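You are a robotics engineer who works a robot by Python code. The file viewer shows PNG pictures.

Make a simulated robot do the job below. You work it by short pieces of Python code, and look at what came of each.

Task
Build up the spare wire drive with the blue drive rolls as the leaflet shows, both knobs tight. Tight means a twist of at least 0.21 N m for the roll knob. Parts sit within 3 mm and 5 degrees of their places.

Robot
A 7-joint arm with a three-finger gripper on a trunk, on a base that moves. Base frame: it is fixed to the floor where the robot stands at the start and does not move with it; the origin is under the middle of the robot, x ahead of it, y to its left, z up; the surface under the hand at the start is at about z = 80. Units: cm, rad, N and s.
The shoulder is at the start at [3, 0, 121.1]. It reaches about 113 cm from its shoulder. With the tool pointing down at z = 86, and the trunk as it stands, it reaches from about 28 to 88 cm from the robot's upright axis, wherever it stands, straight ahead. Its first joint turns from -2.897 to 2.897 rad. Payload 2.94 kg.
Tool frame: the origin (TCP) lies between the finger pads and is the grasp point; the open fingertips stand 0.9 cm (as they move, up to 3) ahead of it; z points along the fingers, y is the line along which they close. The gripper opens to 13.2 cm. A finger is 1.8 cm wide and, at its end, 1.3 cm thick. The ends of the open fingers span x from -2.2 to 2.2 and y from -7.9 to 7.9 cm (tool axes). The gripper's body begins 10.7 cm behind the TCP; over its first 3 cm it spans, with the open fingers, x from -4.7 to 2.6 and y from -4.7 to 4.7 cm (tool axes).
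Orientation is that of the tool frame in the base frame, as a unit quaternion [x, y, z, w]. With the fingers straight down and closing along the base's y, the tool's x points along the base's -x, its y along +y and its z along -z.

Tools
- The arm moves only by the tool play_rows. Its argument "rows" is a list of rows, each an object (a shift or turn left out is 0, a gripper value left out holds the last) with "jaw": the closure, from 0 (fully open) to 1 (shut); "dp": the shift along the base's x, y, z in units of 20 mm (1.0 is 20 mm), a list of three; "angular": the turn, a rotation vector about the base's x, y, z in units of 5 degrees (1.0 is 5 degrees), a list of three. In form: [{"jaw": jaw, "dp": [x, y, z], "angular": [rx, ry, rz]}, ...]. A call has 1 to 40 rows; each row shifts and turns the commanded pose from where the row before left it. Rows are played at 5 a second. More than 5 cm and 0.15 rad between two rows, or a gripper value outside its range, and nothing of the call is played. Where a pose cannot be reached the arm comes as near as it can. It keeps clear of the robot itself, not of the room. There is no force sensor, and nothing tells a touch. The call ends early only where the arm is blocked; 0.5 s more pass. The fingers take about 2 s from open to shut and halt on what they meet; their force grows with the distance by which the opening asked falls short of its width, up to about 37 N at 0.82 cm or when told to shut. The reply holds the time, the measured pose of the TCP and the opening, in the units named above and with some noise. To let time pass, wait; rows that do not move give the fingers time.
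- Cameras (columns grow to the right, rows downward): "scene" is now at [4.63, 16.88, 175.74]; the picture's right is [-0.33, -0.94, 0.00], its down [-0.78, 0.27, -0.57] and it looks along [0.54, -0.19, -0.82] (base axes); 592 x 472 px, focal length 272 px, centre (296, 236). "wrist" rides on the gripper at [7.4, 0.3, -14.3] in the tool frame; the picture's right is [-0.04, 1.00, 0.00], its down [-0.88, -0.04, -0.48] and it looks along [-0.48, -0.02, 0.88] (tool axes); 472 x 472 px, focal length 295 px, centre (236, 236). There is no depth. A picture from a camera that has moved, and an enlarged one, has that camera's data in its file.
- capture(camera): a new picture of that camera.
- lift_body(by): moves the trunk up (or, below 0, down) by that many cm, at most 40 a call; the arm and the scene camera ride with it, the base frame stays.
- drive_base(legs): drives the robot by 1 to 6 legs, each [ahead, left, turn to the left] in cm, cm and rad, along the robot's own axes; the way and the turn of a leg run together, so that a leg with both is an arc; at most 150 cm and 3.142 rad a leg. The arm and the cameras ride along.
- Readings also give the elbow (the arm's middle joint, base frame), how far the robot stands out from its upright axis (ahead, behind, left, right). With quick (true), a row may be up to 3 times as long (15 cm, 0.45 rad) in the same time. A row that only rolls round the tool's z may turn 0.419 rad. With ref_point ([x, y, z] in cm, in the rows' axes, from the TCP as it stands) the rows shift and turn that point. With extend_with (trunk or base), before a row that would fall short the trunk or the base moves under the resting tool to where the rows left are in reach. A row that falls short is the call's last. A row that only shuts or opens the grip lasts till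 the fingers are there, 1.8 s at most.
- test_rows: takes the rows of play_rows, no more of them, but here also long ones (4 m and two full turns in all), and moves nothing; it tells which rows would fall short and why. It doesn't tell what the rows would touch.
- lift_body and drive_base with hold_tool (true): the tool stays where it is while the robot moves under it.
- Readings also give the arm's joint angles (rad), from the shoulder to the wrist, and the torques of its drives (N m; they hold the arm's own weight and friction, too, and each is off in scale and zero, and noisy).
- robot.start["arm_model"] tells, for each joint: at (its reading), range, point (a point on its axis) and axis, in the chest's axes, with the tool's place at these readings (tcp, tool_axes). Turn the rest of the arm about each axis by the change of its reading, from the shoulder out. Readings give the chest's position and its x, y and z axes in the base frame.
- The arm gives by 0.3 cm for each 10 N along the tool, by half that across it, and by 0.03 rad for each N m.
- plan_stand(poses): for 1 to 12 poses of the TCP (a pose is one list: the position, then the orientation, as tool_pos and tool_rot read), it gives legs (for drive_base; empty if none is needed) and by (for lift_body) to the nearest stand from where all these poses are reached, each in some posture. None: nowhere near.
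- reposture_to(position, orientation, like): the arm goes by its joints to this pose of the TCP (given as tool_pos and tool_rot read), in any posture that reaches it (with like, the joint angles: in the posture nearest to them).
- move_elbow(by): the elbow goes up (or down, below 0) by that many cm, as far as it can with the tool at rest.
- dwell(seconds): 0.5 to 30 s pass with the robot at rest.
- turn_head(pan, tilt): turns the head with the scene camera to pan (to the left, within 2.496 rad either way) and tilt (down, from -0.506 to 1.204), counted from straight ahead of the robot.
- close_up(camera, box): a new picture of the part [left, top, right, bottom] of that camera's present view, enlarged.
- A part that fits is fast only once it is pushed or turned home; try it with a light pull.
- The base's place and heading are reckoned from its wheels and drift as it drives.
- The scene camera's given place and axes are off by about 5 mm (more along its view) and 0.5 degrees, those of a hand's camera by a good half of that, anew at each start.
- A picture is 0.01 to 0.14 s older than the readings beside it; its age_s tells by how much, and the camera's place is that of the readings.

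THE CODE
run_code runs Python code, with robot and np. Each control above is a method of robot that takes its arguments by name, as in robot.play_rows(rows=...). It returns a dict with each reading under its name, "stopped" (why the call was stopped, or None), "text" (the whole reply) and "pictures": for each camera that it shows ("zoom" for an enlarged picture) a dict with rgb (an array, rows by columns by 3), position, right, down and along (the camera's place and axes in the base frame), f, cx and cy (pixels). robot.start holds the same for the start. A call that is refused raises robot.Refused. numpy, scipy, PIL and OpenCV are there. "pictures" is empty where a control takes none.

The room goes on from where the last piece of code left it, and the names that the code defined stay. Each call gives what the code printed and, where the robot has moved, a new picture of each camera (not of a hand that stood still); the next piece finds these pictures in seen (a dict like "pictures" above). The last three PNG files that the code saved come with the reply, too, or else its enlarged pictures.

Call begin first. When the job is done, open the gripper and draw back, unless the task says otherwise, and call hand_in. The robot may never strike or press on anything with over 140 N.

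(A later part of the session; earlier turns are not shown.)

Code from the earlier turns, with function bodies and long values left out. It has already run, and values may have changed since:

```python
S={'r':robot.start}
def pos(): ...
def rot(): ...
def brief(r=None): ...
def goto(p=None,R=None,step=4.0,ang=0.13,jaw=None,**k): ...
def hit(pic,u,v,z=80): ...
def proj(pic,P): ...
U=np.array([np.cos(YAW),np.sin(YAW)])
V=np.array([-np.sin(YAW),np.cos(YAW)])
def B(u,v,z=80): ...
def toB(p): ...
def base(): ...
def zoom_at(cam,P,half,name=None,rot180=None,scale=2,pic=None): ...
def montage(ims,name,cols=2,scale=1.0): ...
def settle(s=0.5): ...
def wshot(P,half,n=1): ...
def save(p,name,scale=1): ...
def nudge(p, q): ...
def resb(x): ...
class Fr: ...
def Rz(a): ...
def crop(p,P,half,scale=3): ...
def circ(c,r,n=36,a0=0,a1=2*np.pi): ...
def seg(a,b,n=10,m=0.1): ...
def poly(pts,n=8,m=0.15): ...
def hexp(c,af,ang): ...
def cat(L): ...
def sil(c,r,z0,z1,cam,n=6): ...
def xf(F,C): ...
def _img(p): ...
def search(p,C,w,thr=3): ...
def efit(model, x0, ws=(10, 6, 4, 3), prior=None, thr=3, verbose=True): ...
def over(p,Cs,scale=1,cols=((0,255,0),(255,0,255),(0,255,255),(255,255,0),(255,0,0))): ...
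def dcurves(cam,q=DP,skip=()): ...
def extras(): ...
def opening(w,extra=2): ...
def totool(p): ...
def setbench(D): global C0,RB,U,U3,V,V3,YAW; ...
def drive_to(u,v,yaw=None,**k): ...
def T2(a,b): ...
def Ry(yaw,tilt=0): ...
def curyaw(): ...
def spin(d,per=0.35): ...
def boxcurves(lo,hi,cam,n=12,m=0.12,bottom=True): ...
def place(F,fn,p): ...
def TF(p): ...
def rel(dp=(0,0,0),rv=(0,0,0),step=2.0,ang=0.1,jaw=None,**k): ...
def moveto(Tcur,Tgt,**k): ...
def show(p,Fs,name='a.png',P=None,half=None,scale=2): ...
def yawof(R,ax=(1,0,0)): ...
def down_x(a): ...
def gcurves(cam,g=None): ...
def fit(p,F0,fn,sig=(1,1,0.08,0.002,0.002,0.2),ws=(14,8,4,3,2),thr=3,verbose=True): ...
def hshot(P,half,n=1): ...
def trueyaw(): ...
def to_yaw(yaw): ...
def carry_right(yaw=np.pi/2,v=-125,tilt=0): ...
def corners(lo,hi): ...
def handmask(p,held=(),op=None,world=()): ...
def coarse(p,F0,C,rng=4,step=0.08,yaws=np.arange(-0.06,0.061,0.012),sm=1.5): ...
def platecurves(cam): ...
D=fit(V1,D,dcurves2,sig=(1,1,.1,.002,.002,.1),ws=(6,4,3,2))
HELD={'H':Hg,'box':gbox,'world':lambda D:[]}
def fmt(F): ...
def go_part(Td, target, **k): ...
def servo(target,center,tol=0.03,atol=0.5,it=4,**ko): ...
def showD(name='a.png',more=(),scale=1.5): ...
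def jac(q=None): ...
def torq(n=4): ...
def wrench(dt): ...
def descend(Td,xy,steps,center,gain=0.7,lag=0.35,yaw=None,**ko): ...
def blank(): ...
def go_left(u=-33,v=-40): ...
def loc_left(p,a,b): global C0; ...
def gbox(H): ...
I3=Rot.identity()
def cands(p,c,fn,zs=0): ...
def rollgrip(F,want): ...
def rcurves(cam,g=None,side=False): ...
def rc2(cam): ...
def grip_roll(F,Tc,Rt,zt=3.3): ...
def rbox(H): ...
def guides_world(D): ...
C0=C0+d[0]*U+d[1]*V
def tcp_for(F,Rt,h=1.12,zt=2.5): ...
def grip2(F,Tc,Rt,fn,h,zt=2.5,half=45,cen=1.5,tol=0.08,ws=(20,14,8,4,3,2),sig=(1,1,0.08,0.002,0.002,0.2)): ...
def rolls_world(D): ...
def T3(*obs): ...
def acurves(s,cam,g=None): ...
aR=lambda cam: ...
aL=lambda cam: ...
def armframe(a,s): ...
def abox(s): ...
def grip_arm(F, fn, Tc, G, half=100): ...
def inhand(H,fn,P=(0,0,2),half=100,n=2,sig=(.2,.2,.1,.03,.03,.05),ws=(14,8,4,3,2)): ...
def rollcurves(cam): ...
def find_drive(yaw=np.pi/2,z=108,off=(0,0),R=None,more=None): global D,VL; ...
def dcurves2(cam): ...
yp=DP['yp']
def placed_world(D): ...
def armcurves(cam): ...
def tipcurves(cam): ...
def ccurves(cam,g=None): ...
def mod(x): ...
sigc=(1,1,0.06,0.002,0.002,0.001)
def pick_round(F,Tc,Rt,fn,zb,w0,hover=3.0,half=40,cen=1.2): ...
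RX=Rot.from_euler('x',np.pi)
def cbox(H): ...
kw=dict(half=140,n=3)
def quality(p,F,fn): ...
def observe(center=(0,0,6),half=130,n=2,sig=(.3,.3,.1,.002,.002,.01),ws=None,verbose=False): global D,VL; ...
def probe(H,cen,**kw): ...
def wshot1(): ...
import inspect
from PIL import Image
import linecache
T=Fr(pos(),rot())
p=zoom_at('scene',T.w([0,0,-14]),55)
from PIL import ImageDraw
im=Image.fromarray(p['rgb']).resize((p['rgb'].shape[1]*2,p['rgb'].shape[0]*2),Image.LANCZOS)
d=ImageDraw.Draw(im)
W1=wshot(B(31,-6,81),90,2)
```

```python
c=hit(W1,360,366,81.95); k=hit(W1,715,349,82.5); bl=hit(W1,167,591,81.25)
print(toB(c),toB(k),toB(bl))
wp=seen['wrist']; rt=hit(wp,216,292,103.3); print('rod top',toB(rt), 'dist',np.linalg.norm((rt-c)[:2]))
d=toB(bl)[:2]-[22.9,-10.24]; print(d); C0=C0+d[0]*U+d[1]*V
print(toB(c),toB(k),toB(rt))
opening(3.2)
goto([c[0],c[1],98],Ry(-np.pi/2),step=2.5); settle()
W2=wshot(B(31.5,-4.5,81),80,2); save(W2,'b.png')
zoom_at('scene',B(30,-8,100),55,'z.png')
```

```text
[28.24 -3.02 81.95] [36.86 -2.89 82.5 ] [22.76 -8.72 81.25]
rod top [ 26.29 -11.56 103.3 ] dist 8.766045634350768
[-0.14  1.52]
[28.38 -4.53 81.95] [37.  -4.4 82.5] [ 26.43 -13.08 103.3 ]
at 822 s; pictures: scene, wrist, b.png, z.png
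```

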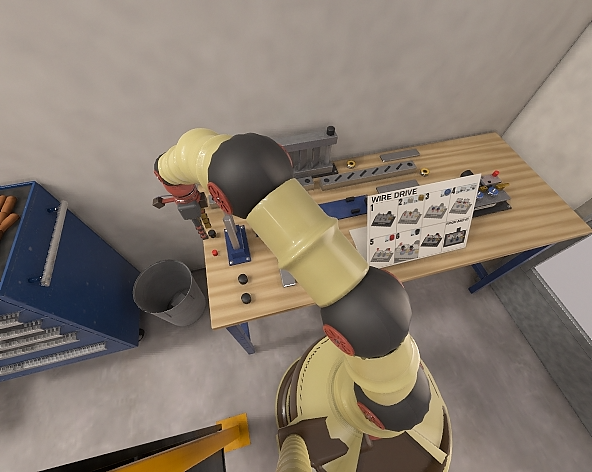

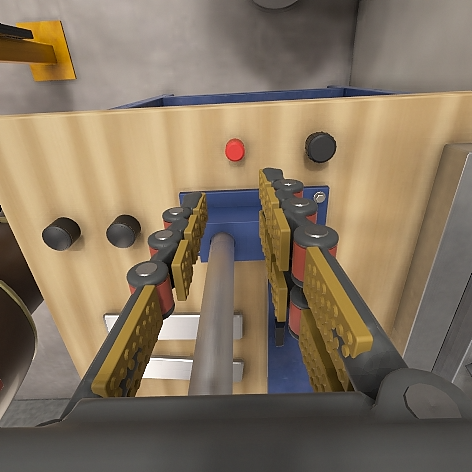

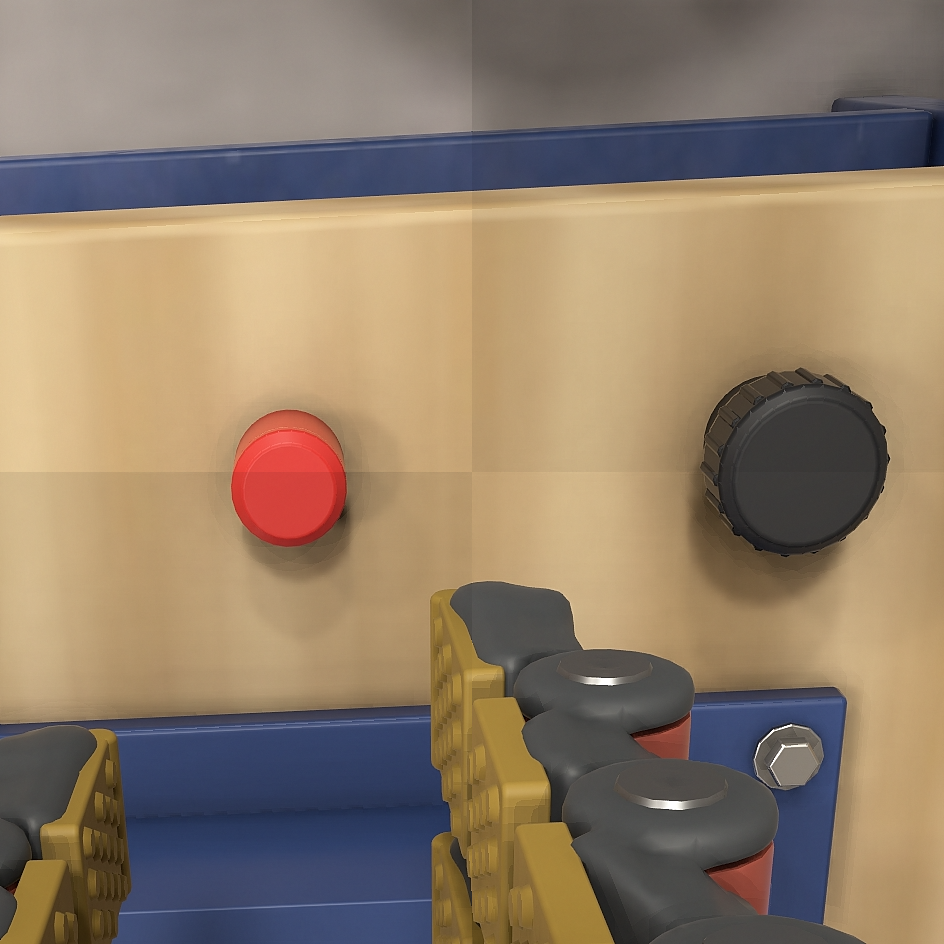

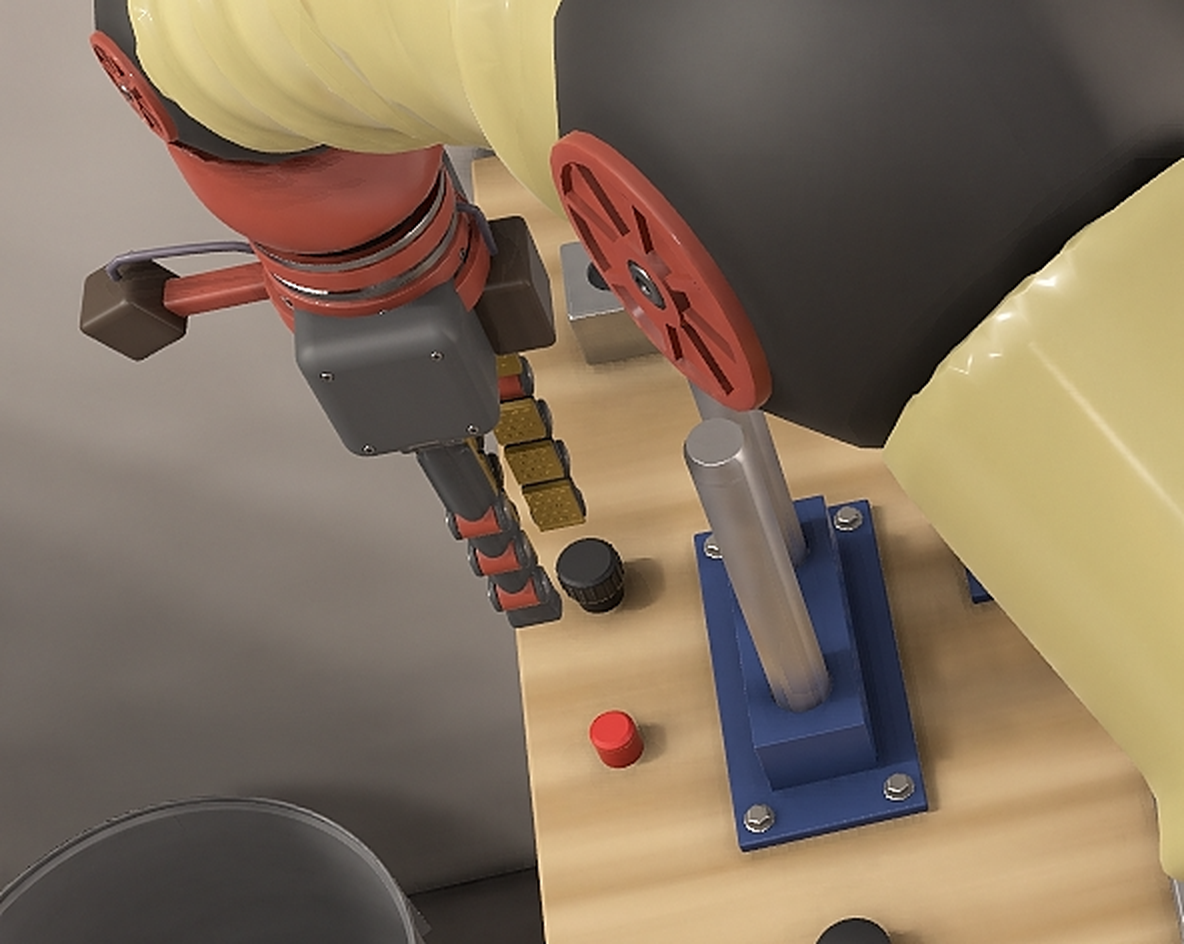

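```python
am=robot.start['arm_model']; print(am)
print(S['r']['elbow'] if 'elbow' in S['r'] else S['r'].keys())
Fc=fit(W2,Fr([c[0],c[1],79.96],I3),ccurves,sig=sigc,ws=(20,14,8,4,3,2)); print(Fc,toB(Fc.o))
goto([Fc.o[0],Fc.o[1],90],Ry(-np.pi/2),step=2); settle()
W3=wshot(B(32.5,-4.5,81),80,2); save(W3,'b.png')
zoom_at('scene',B(30,-8,100),55,'z.png'); print(toB(S['r']['elbow']))
```

```text
{'at': [-0.32341, 0.01466, 0.50754, 1.71967, 0.0, 0.89692, 0.32341], 'range': [[-2.86234, 2.86234], [-1.46608, 2.05949], [-0.45379, 1.65806], [0.03491, 2.56563], [-2.86234, 2.86234], [-2.00713, 2.00713], [-3.00197, 3.00197]], 'point': [[2.62, -0.21, -17.68], [2.55, -0.24, 0.12], [2.78, -0.18, 22.48], [16.7, 4.47, 39.84], [28.98, 8.59, 34.94], [49.89, 15.61, 17.58], [49.94, 15.64, 10.58]], 'axis': [[0.0037, 0.002, -1.0], [-0.3178, 0.9481, 0.0007], [-0.3178, 0.9481, 0.0007], [-0.3178, 0.9481, 0.0007], [0.7449, 0.2502, -0.6185], [-0.3178, 0.9482, 0.0008], [0.0064, 0.003, -1.0]], 'slides': [False, False, False, False, False, False, False], 'tcp': [50.06, 15.69, -9.22], 'tool_axes': [[-1.0, 0.0, -0.0064], [0.0, 1.0, 0.003], [0.0064, 0.003, -1.0]]}
[29.19, 12.39, 148.33]
  efit n=78/90 med=0.10 in1=0.97
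Fr([50.576, 40.821, 79.954], zyx deg [0.0, -0.01, -0.07]) [28.23 -4.46 79.95]
[  0.1  -21.55 143.46]
at 824 s; pictures: scene, wrist, b.png, z.png
```

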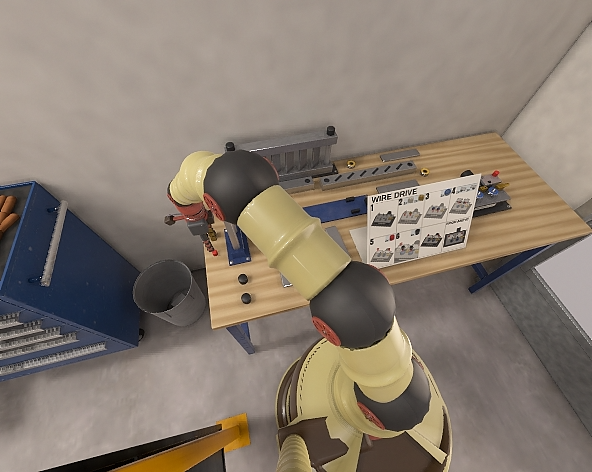

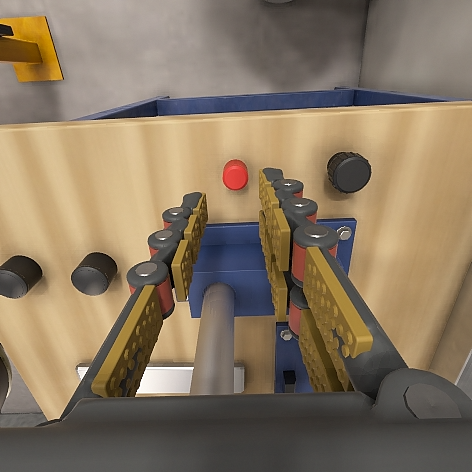

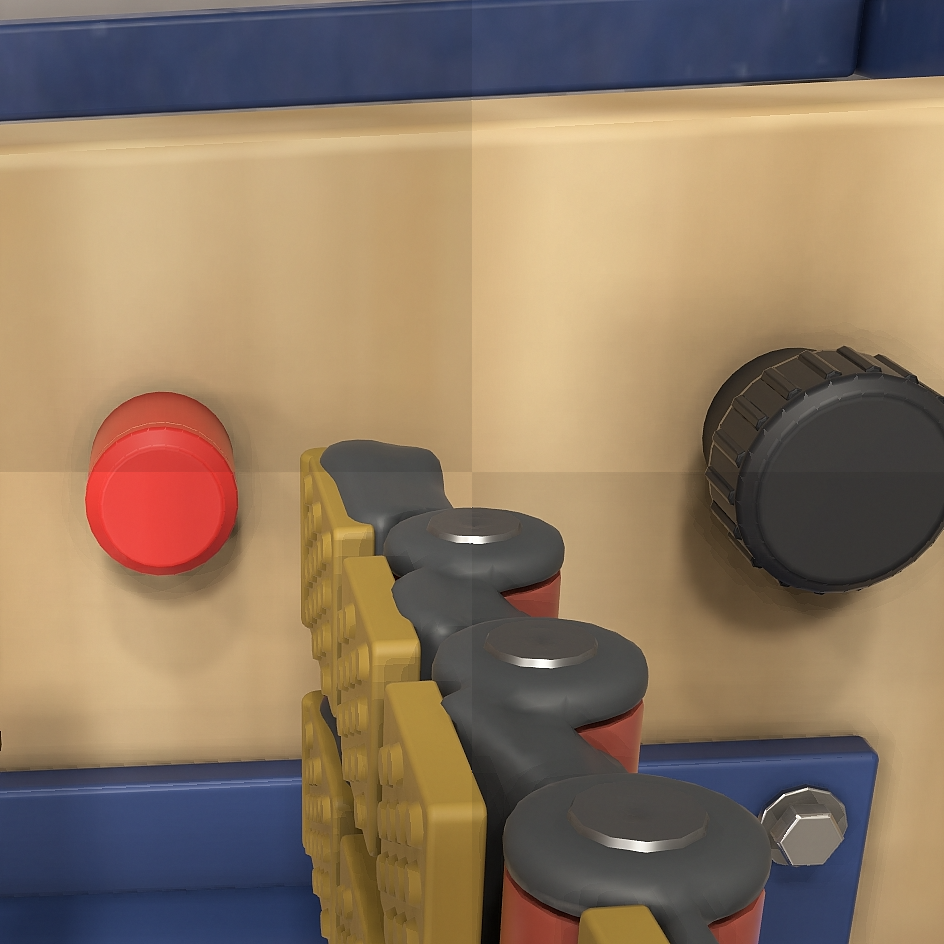

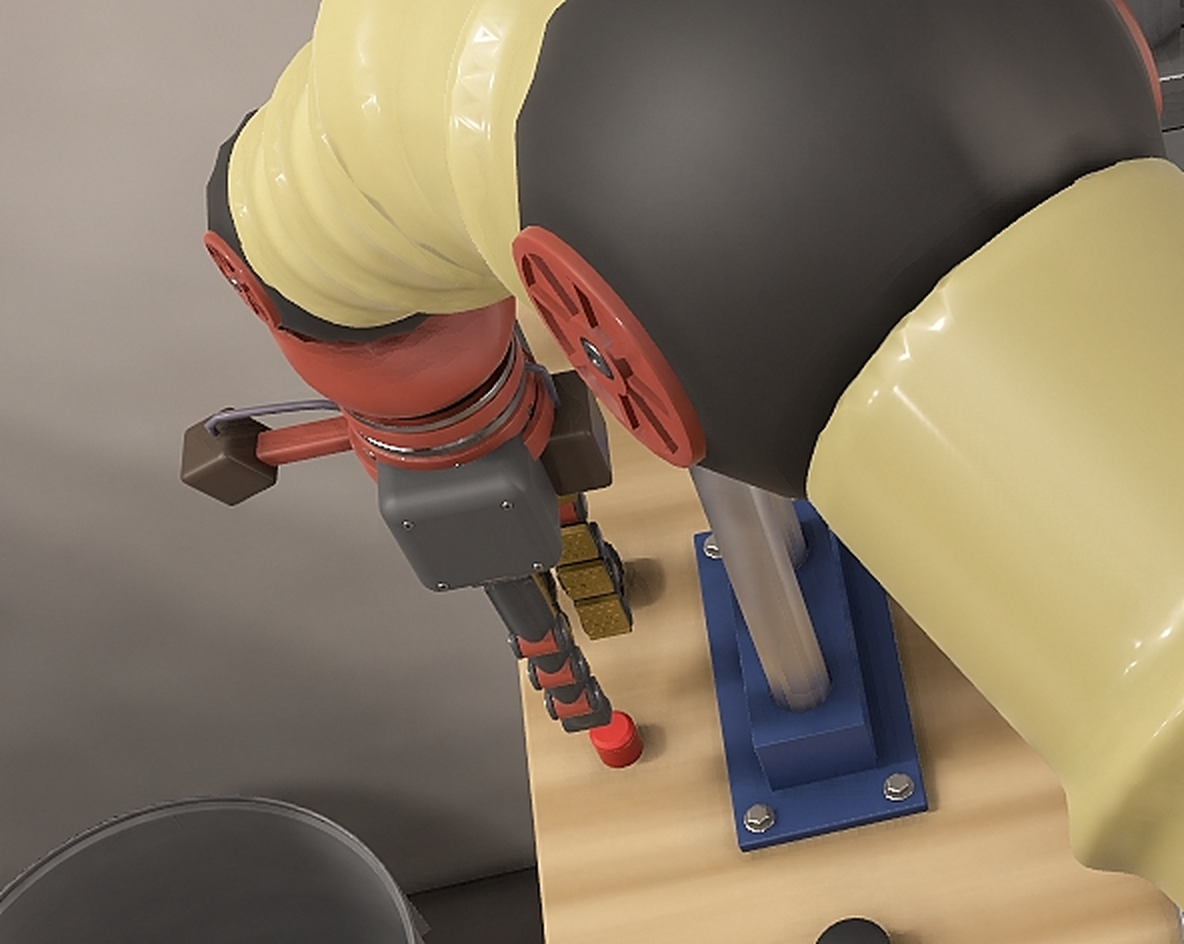

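```python
KN3=wshot(B(37,-4.4,81.5),40)
KS=zoom_at('scene',B(37,-4.4,81.5),40)
Fc=fit(W3,Fr(Fc.o,I3),ccurves,sig=sigc,ws=(20,14,8,4,3,2))
Hc2=pick_round(Fc,TF(W3),Ry(-np.pi/2),ccurves,3.4,2.0)
KN4=wshot(B(37,-4.4,81.5),45)
montage([KN3,KN4],'b.png',2,2)
```

```text
efit n=81/90 med=0.11 in1=0.99
  efit n=80/90 med=0.11 in1=0.99
Fr([50.673, 40.797, 79.893], zyx deg [0.0, -0.08, -0.07])
  efit n=75/90 med=0.10 in1=1.00
Fr([50.659, 40.846, 80.002], zyx deg [0.0, -0.01, -0.1]) Fr([-0.103, -0.062, 3.428], zyx deg [111.63, 0.26, 179.7]) [-0.04 -0.1  -0.03]
  efit n=79/90 med=0.13 in1=0.97
Fr([50.727, 40.816, 79.942], zyx deg [0.0, -0.04, -0.12]) Fr([-0.026, -0.02, 3.419], zyx deg [111.58, 0.23, 179.66]) [-0.02 -0.01 -0.02]
t 831.0 pos [50.7, 40.78, 83.32] q [0.562, 0.827, 0.0, -0.003] open 1.87 stopped None
  efit n=66/90 med=0.16 in1=0.97
in hand Fr([-0.036, 0.006, 3.333], zyx deg [111.58, 0.15, 179.84])
at 833 s; pictures: scene, wrist, a.png, b.png
```

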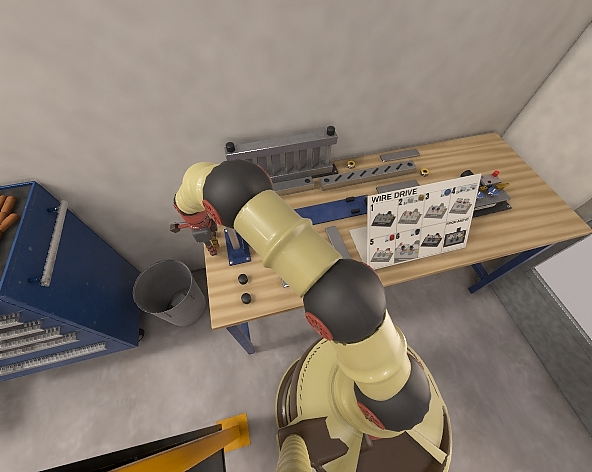

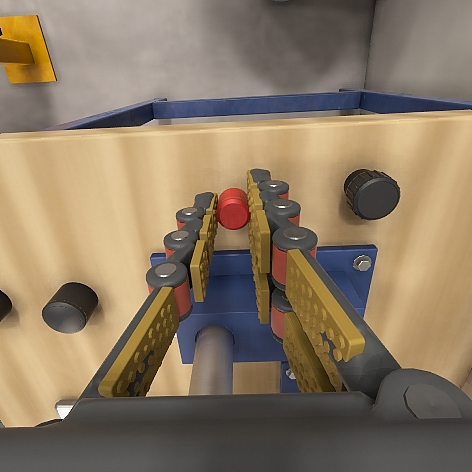

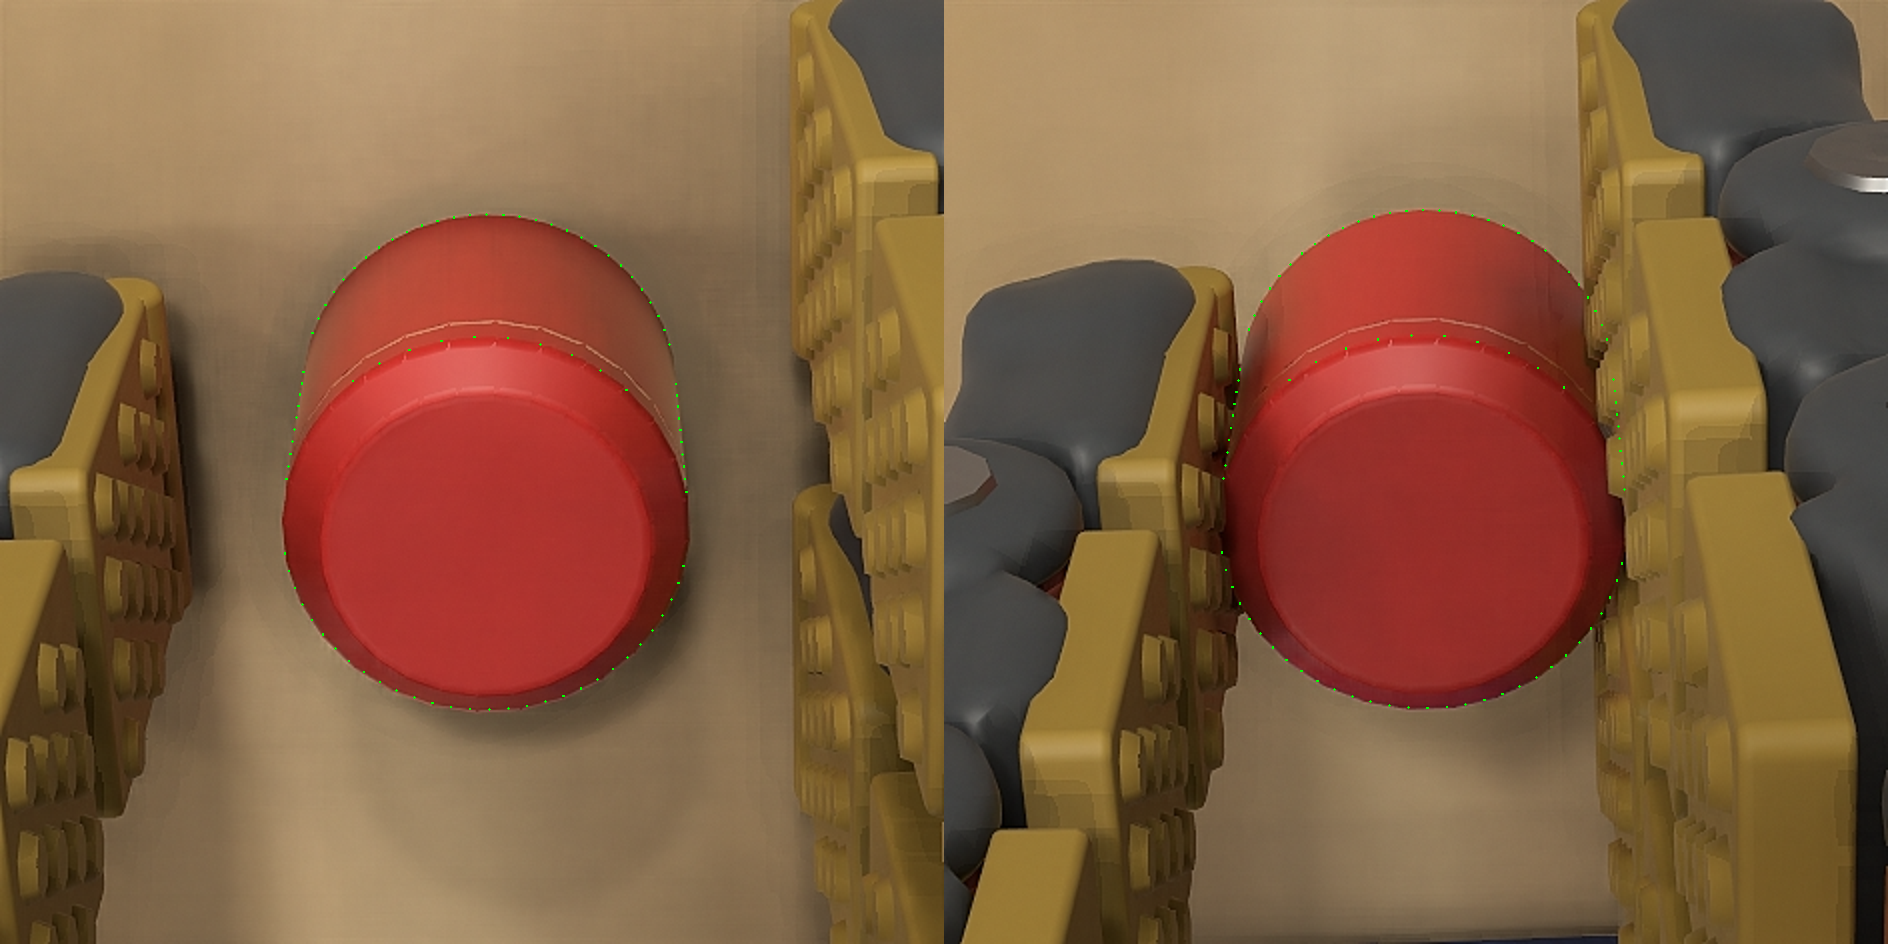

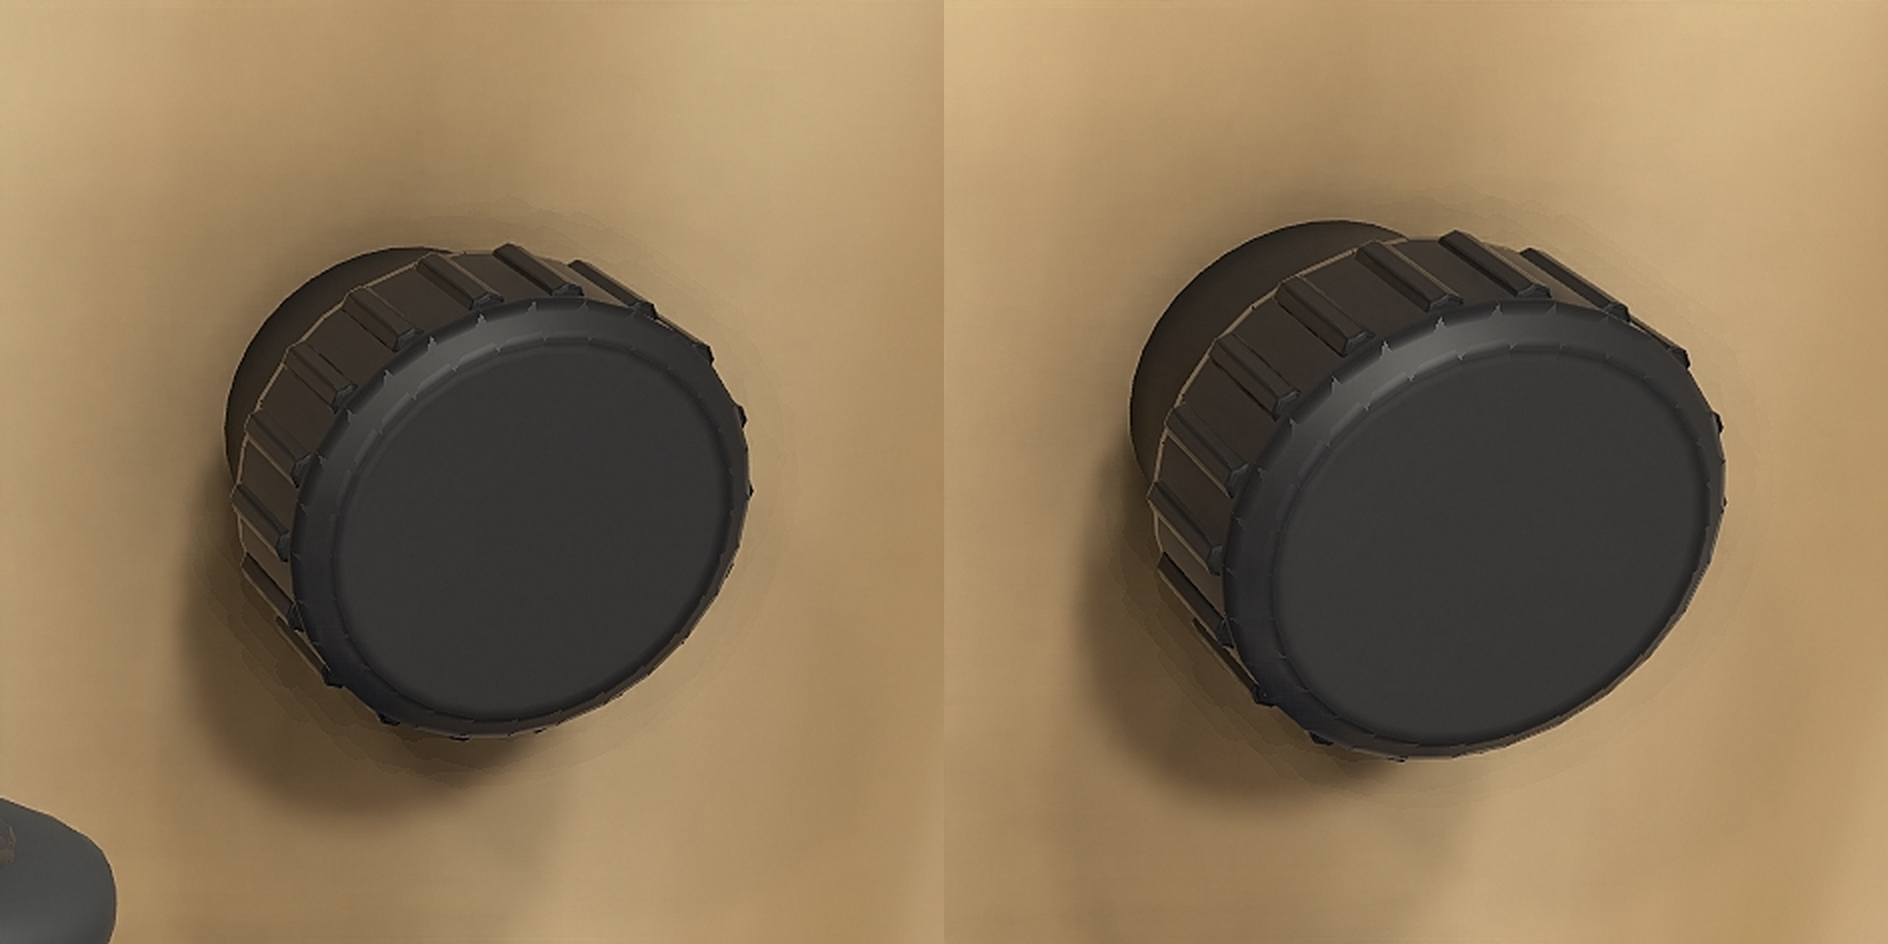

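```python
rel([0,0,8],step=2); rel(V*2+[0,0,25],step=4)
print(toB(pos()))
def ccurves_h(cam):
    C=ccurves(cam); 
    return C
p2=hshot([0,0,2.2],40)
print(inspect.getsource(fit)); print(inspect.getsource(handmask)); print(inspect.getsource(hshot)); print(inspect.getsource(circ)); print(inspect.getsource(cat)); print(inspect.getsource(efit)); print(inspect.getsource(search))
zoom_at('scene',B(30,-10,92),45,'z.png')
```

```text
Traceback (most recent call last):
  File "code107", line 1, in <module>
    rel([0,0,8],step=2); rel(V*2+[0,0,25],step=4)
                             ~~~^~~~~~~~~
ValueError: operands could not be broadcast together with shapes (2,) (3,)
at 834 s; pictures: scene, wrist
```

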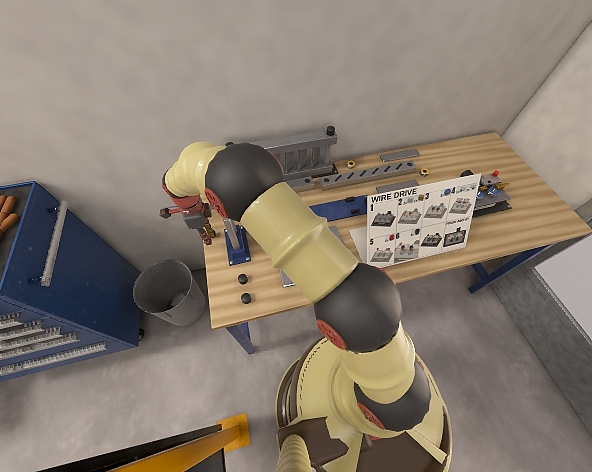

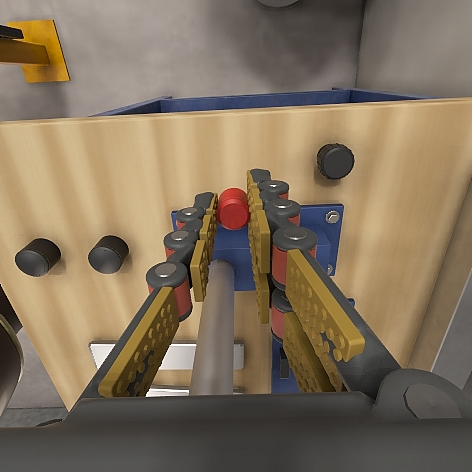

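```python
rel(np.r_[V*2,25],step=4)
print(toB(pos()))
p2=hshot([0,0,2.2],40)
zoom_at('scene',B(30,-10,92),45,'z.png')
```

```text
[ 28.25  -2.51 118.49]
at 836 s; pictures: scene, wrist, z.png
```

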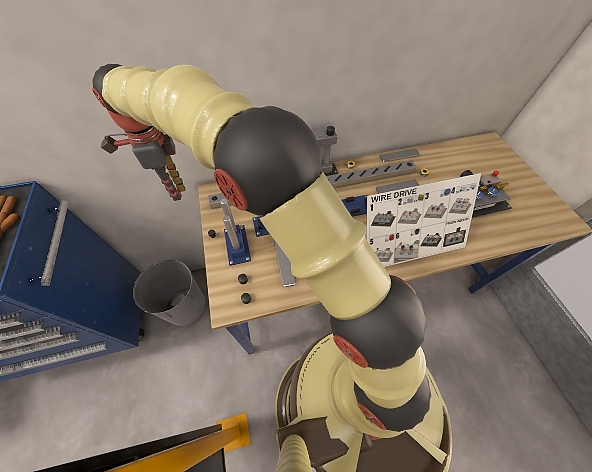

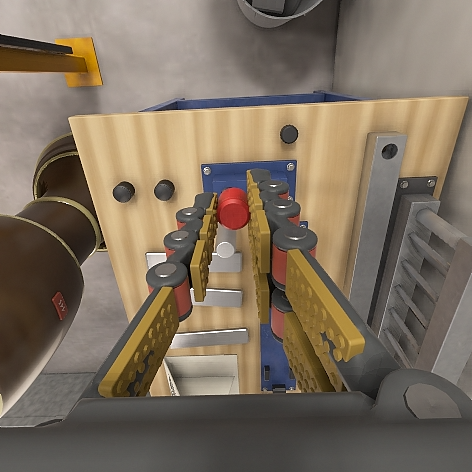

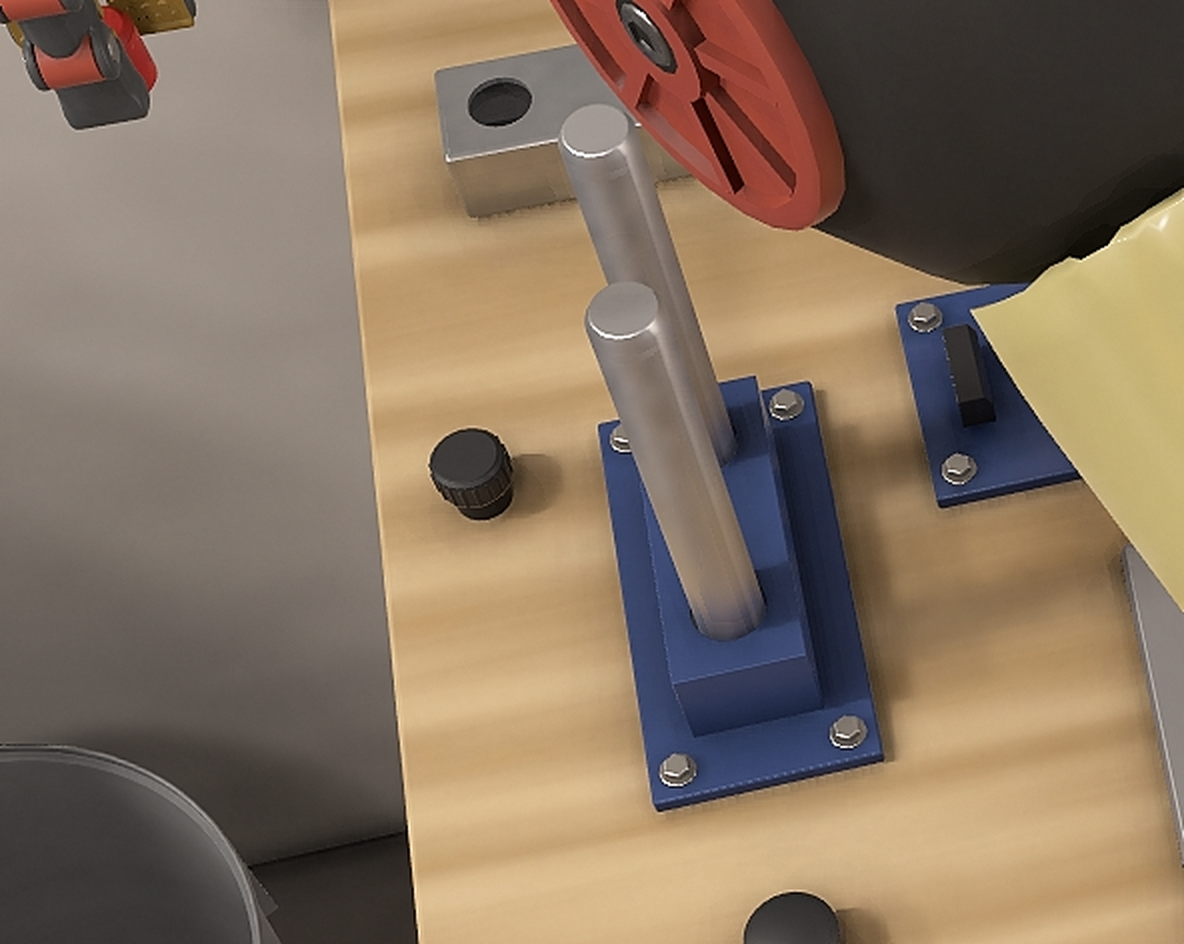

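```python
def ccurvesh(cam):
    P,T=ccurves(cam); k=abs(P[:,1])<0.8; k|=P[:,1]>0   # part frame = tool frame flipped about x
    return P[k],T[k]
Hc=fit(p2,Fr([-0.03,0,3.41],RX),ccurvesh,sig=(.15,.15,.03,.005,.005,.001),ws=(10,8,4,3,2)); print(Hc)
show(p2,[(Hc,ccurvesh)],'a.png')
HELD.update(H=Hc,box=cbox)
goto(B(14,-30,118))
carry_right(np.pi/2)
Td=find_drive(np.pi/2,z=112,off=(0,5))
over(VL,[place(D,dcurves2,VL),place(D,platecurves,VL)]).save('b.png')
print(fmt(Td*Hc))
```

```text
efit n=53/70 med=0.16 in1=0.92
Fr([-0.05, 0.005, 3.394], zyx deg [-0.0, 0.5, 179.8])
[-0.096, -0.19, 0.459, 1.82, 0.01, 1.056, -1.482]
base [38.38, -94.96, 0.391] [ -33.   -126.26    0.  ] None []
  coarse [ 0.65  0.64 -0.24  0.02]
  efit n=365/600 med=0.37 in1=0.84
Fr([92.509, -65.946, 79.984], zyx deg [-67.42, 0.05, 0.06])
xyz [-5.501, -0.3, 28.569] ypr [-1.1, -0.35, -0.38]
at 850 s; pictures: scene, wrist, a.png, b.png
```

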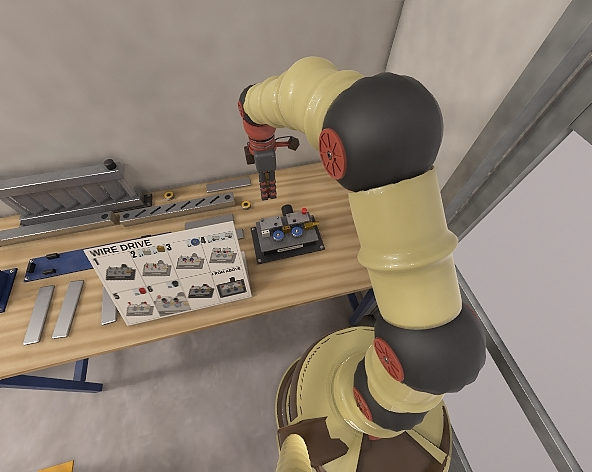

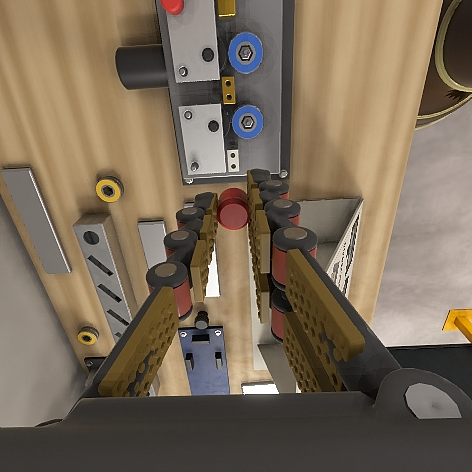

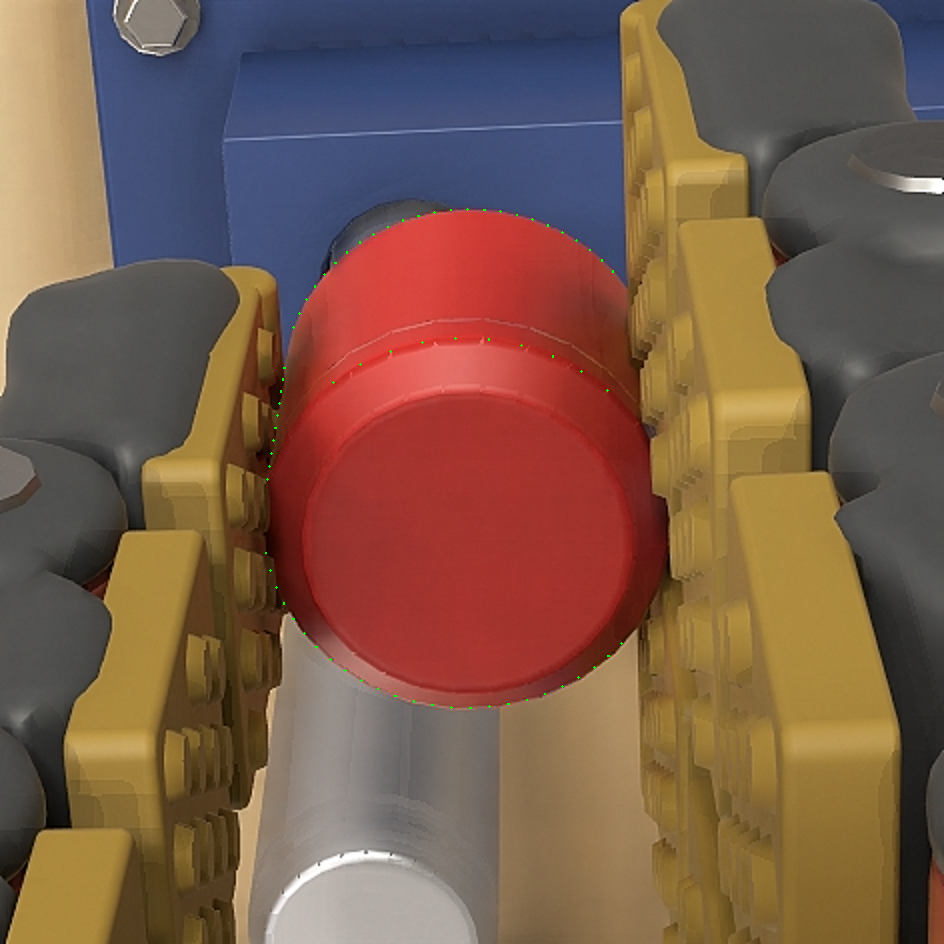

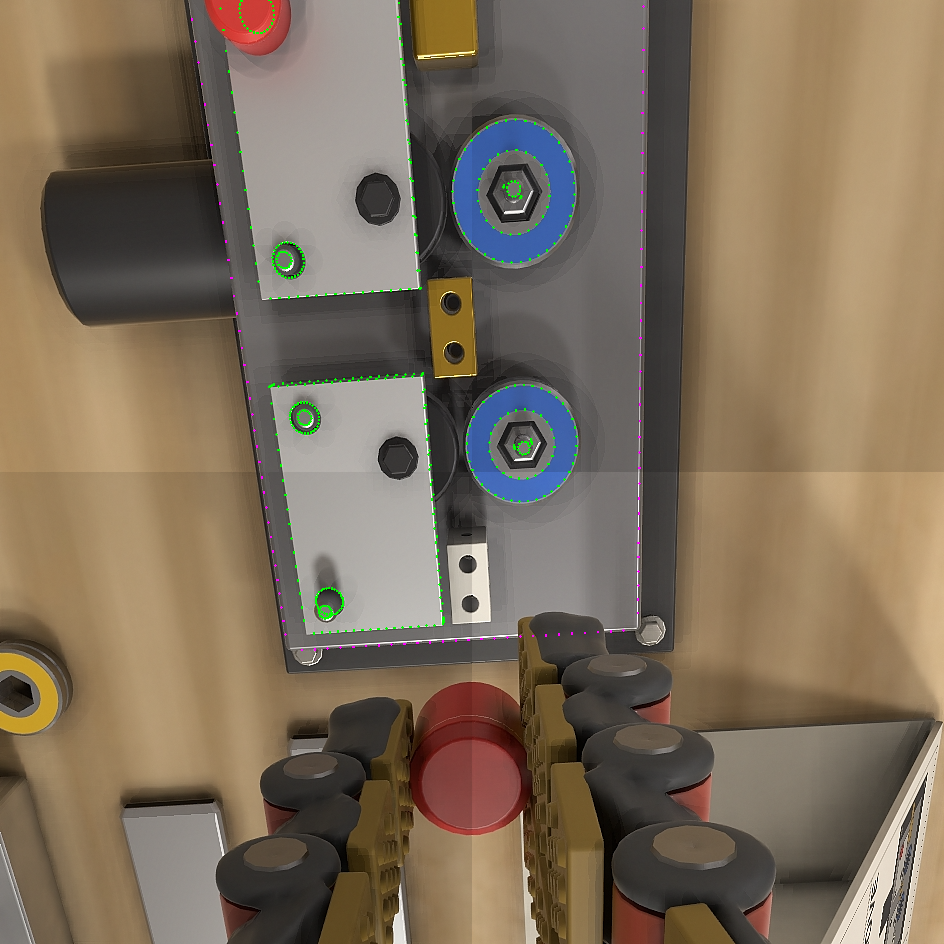

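```python
Hc=Fr([-0.05,0.005,3.40],RX); HELD['H']=Hc
cen=(-4.5,2,8)
go_part(Td,Fr([-8.2,yp,14],I3),step=2.5); settle()
Td=observe(cen,verbose=True,**kw); print(fmt(Td*Hc))
go_part(Td,Fr([-8.2,yp,10.75],I3),step=1.0)
Td=servo(Fr([-8.2,yp,10.75],I3),cen,tol=0.04,atol=0.6,it=4,verbose=True,**kw)
showD(more=[(D*Td*Hc,ccurves)],scale=1)
```

```text
quality (189, 218)
xyz [-8.2, 4.886, 13.986] ypr [0.06, -0.29, 0.21]
  quality (174, 214)
 part xyz [-8.139, 4.972, 10.809] ypr [0.01, 0.2, 0.13]
  quality (162, 192)
 part xyz [-8.233, 4.86, 10.705] ypr [0.02, 0.32, -0.43]
  quality (176, 208)
 part xyz [-8.189, 4.906, 10.774] ypr [0.02, 0.1, 0.04]
at 858 s; pictures: scene, wrist, a.png
```

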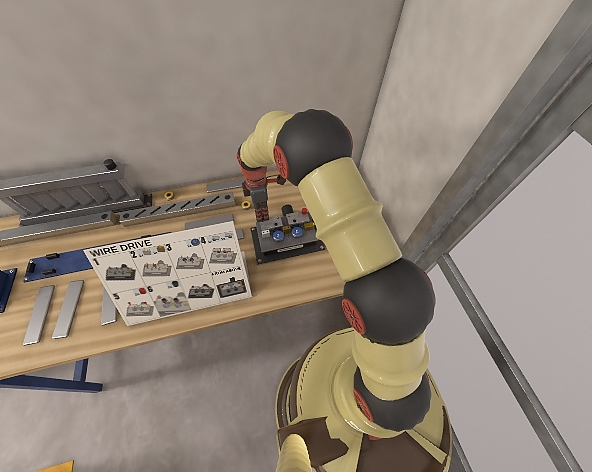

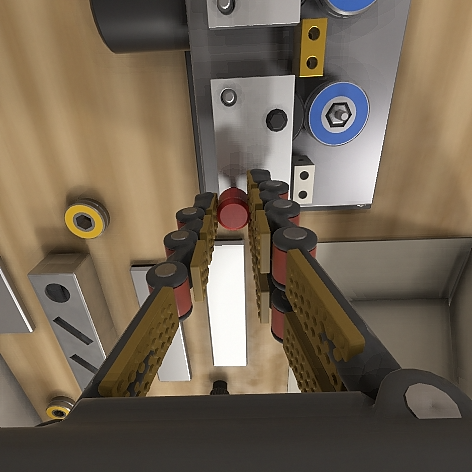

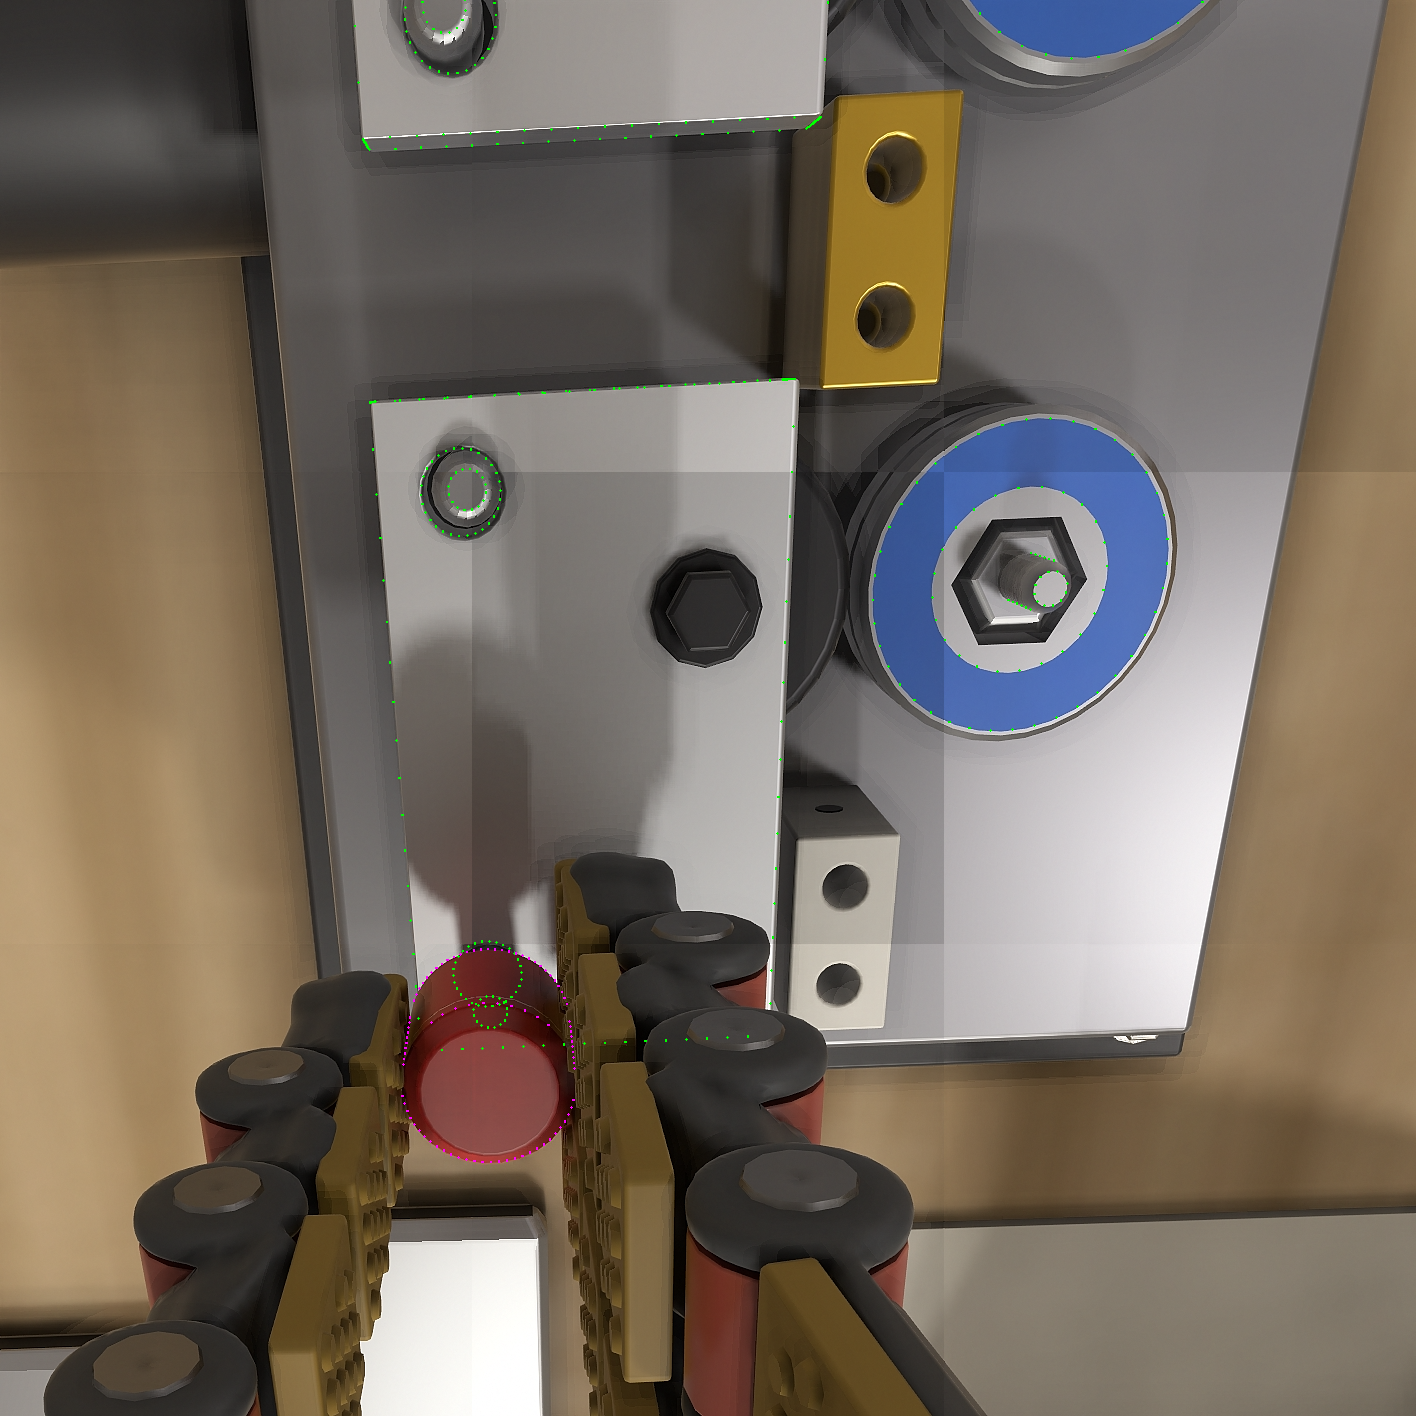

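```python
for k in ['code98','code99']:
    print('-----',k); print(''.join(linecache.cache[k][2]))
tb=torq(4)
Td=descend(Td,(-8.2,yp),[0.3]*6+[0.2]*2,cen,lag=0.3,**kw)
H2=hshot(Hc.w([0,0,1.2]),40); show(H2,[(Hc,ccurves)])
```

```text
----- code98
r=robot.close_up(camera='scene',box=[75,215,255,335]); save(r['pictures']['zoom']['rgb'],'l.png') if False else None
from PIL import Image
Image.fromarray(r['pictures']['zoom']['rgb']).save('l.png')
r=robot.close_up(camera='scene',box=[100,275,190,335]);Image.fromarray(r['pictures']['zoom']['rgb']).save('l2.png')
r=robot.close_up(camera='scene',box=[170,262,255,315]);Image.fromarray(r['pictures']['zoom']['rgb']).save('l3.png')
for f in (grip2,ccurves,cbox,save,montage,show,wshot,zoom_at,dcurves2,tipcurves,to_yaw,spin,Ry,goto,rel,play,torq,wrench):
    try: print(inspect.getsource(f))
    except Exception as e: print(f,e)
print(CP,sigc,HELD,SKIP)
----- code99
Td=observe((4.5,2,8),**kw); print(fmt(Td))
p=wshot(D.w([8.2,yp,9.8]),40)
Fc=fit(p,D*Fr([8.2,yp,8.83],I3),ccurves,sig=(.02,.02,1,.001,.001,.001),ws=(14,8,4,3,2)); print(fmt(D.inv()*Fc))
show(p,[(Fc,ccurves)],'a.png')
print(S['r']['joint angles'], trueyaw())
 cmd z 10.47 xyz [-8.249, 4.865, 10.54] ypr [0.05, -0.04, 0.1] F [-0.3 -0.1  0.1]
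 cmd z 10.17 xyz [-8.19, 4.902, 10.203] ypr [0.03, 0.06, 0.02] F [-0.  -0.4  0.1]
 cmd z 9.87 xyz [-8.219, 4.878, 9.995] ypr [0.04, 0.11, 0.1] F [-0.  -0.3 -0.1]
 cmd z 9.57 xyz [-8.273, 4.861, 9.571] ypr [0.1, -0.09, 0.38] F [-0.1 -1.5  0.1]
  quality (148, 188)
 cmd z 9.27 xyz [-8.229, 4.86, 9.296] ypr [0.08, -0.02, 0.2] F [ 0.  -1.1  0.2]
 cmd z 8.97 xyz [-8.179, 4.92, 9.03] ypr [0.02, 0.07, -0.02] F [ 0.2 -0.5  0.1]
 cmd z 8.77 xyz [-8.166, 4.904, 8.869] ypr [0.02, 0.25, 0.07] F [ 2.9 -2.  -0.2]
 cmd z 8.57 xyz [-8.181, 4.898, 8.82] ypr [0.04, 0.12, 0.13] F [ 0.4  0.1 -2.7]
at 873 s; pictures: scene, wrist, a.png
```

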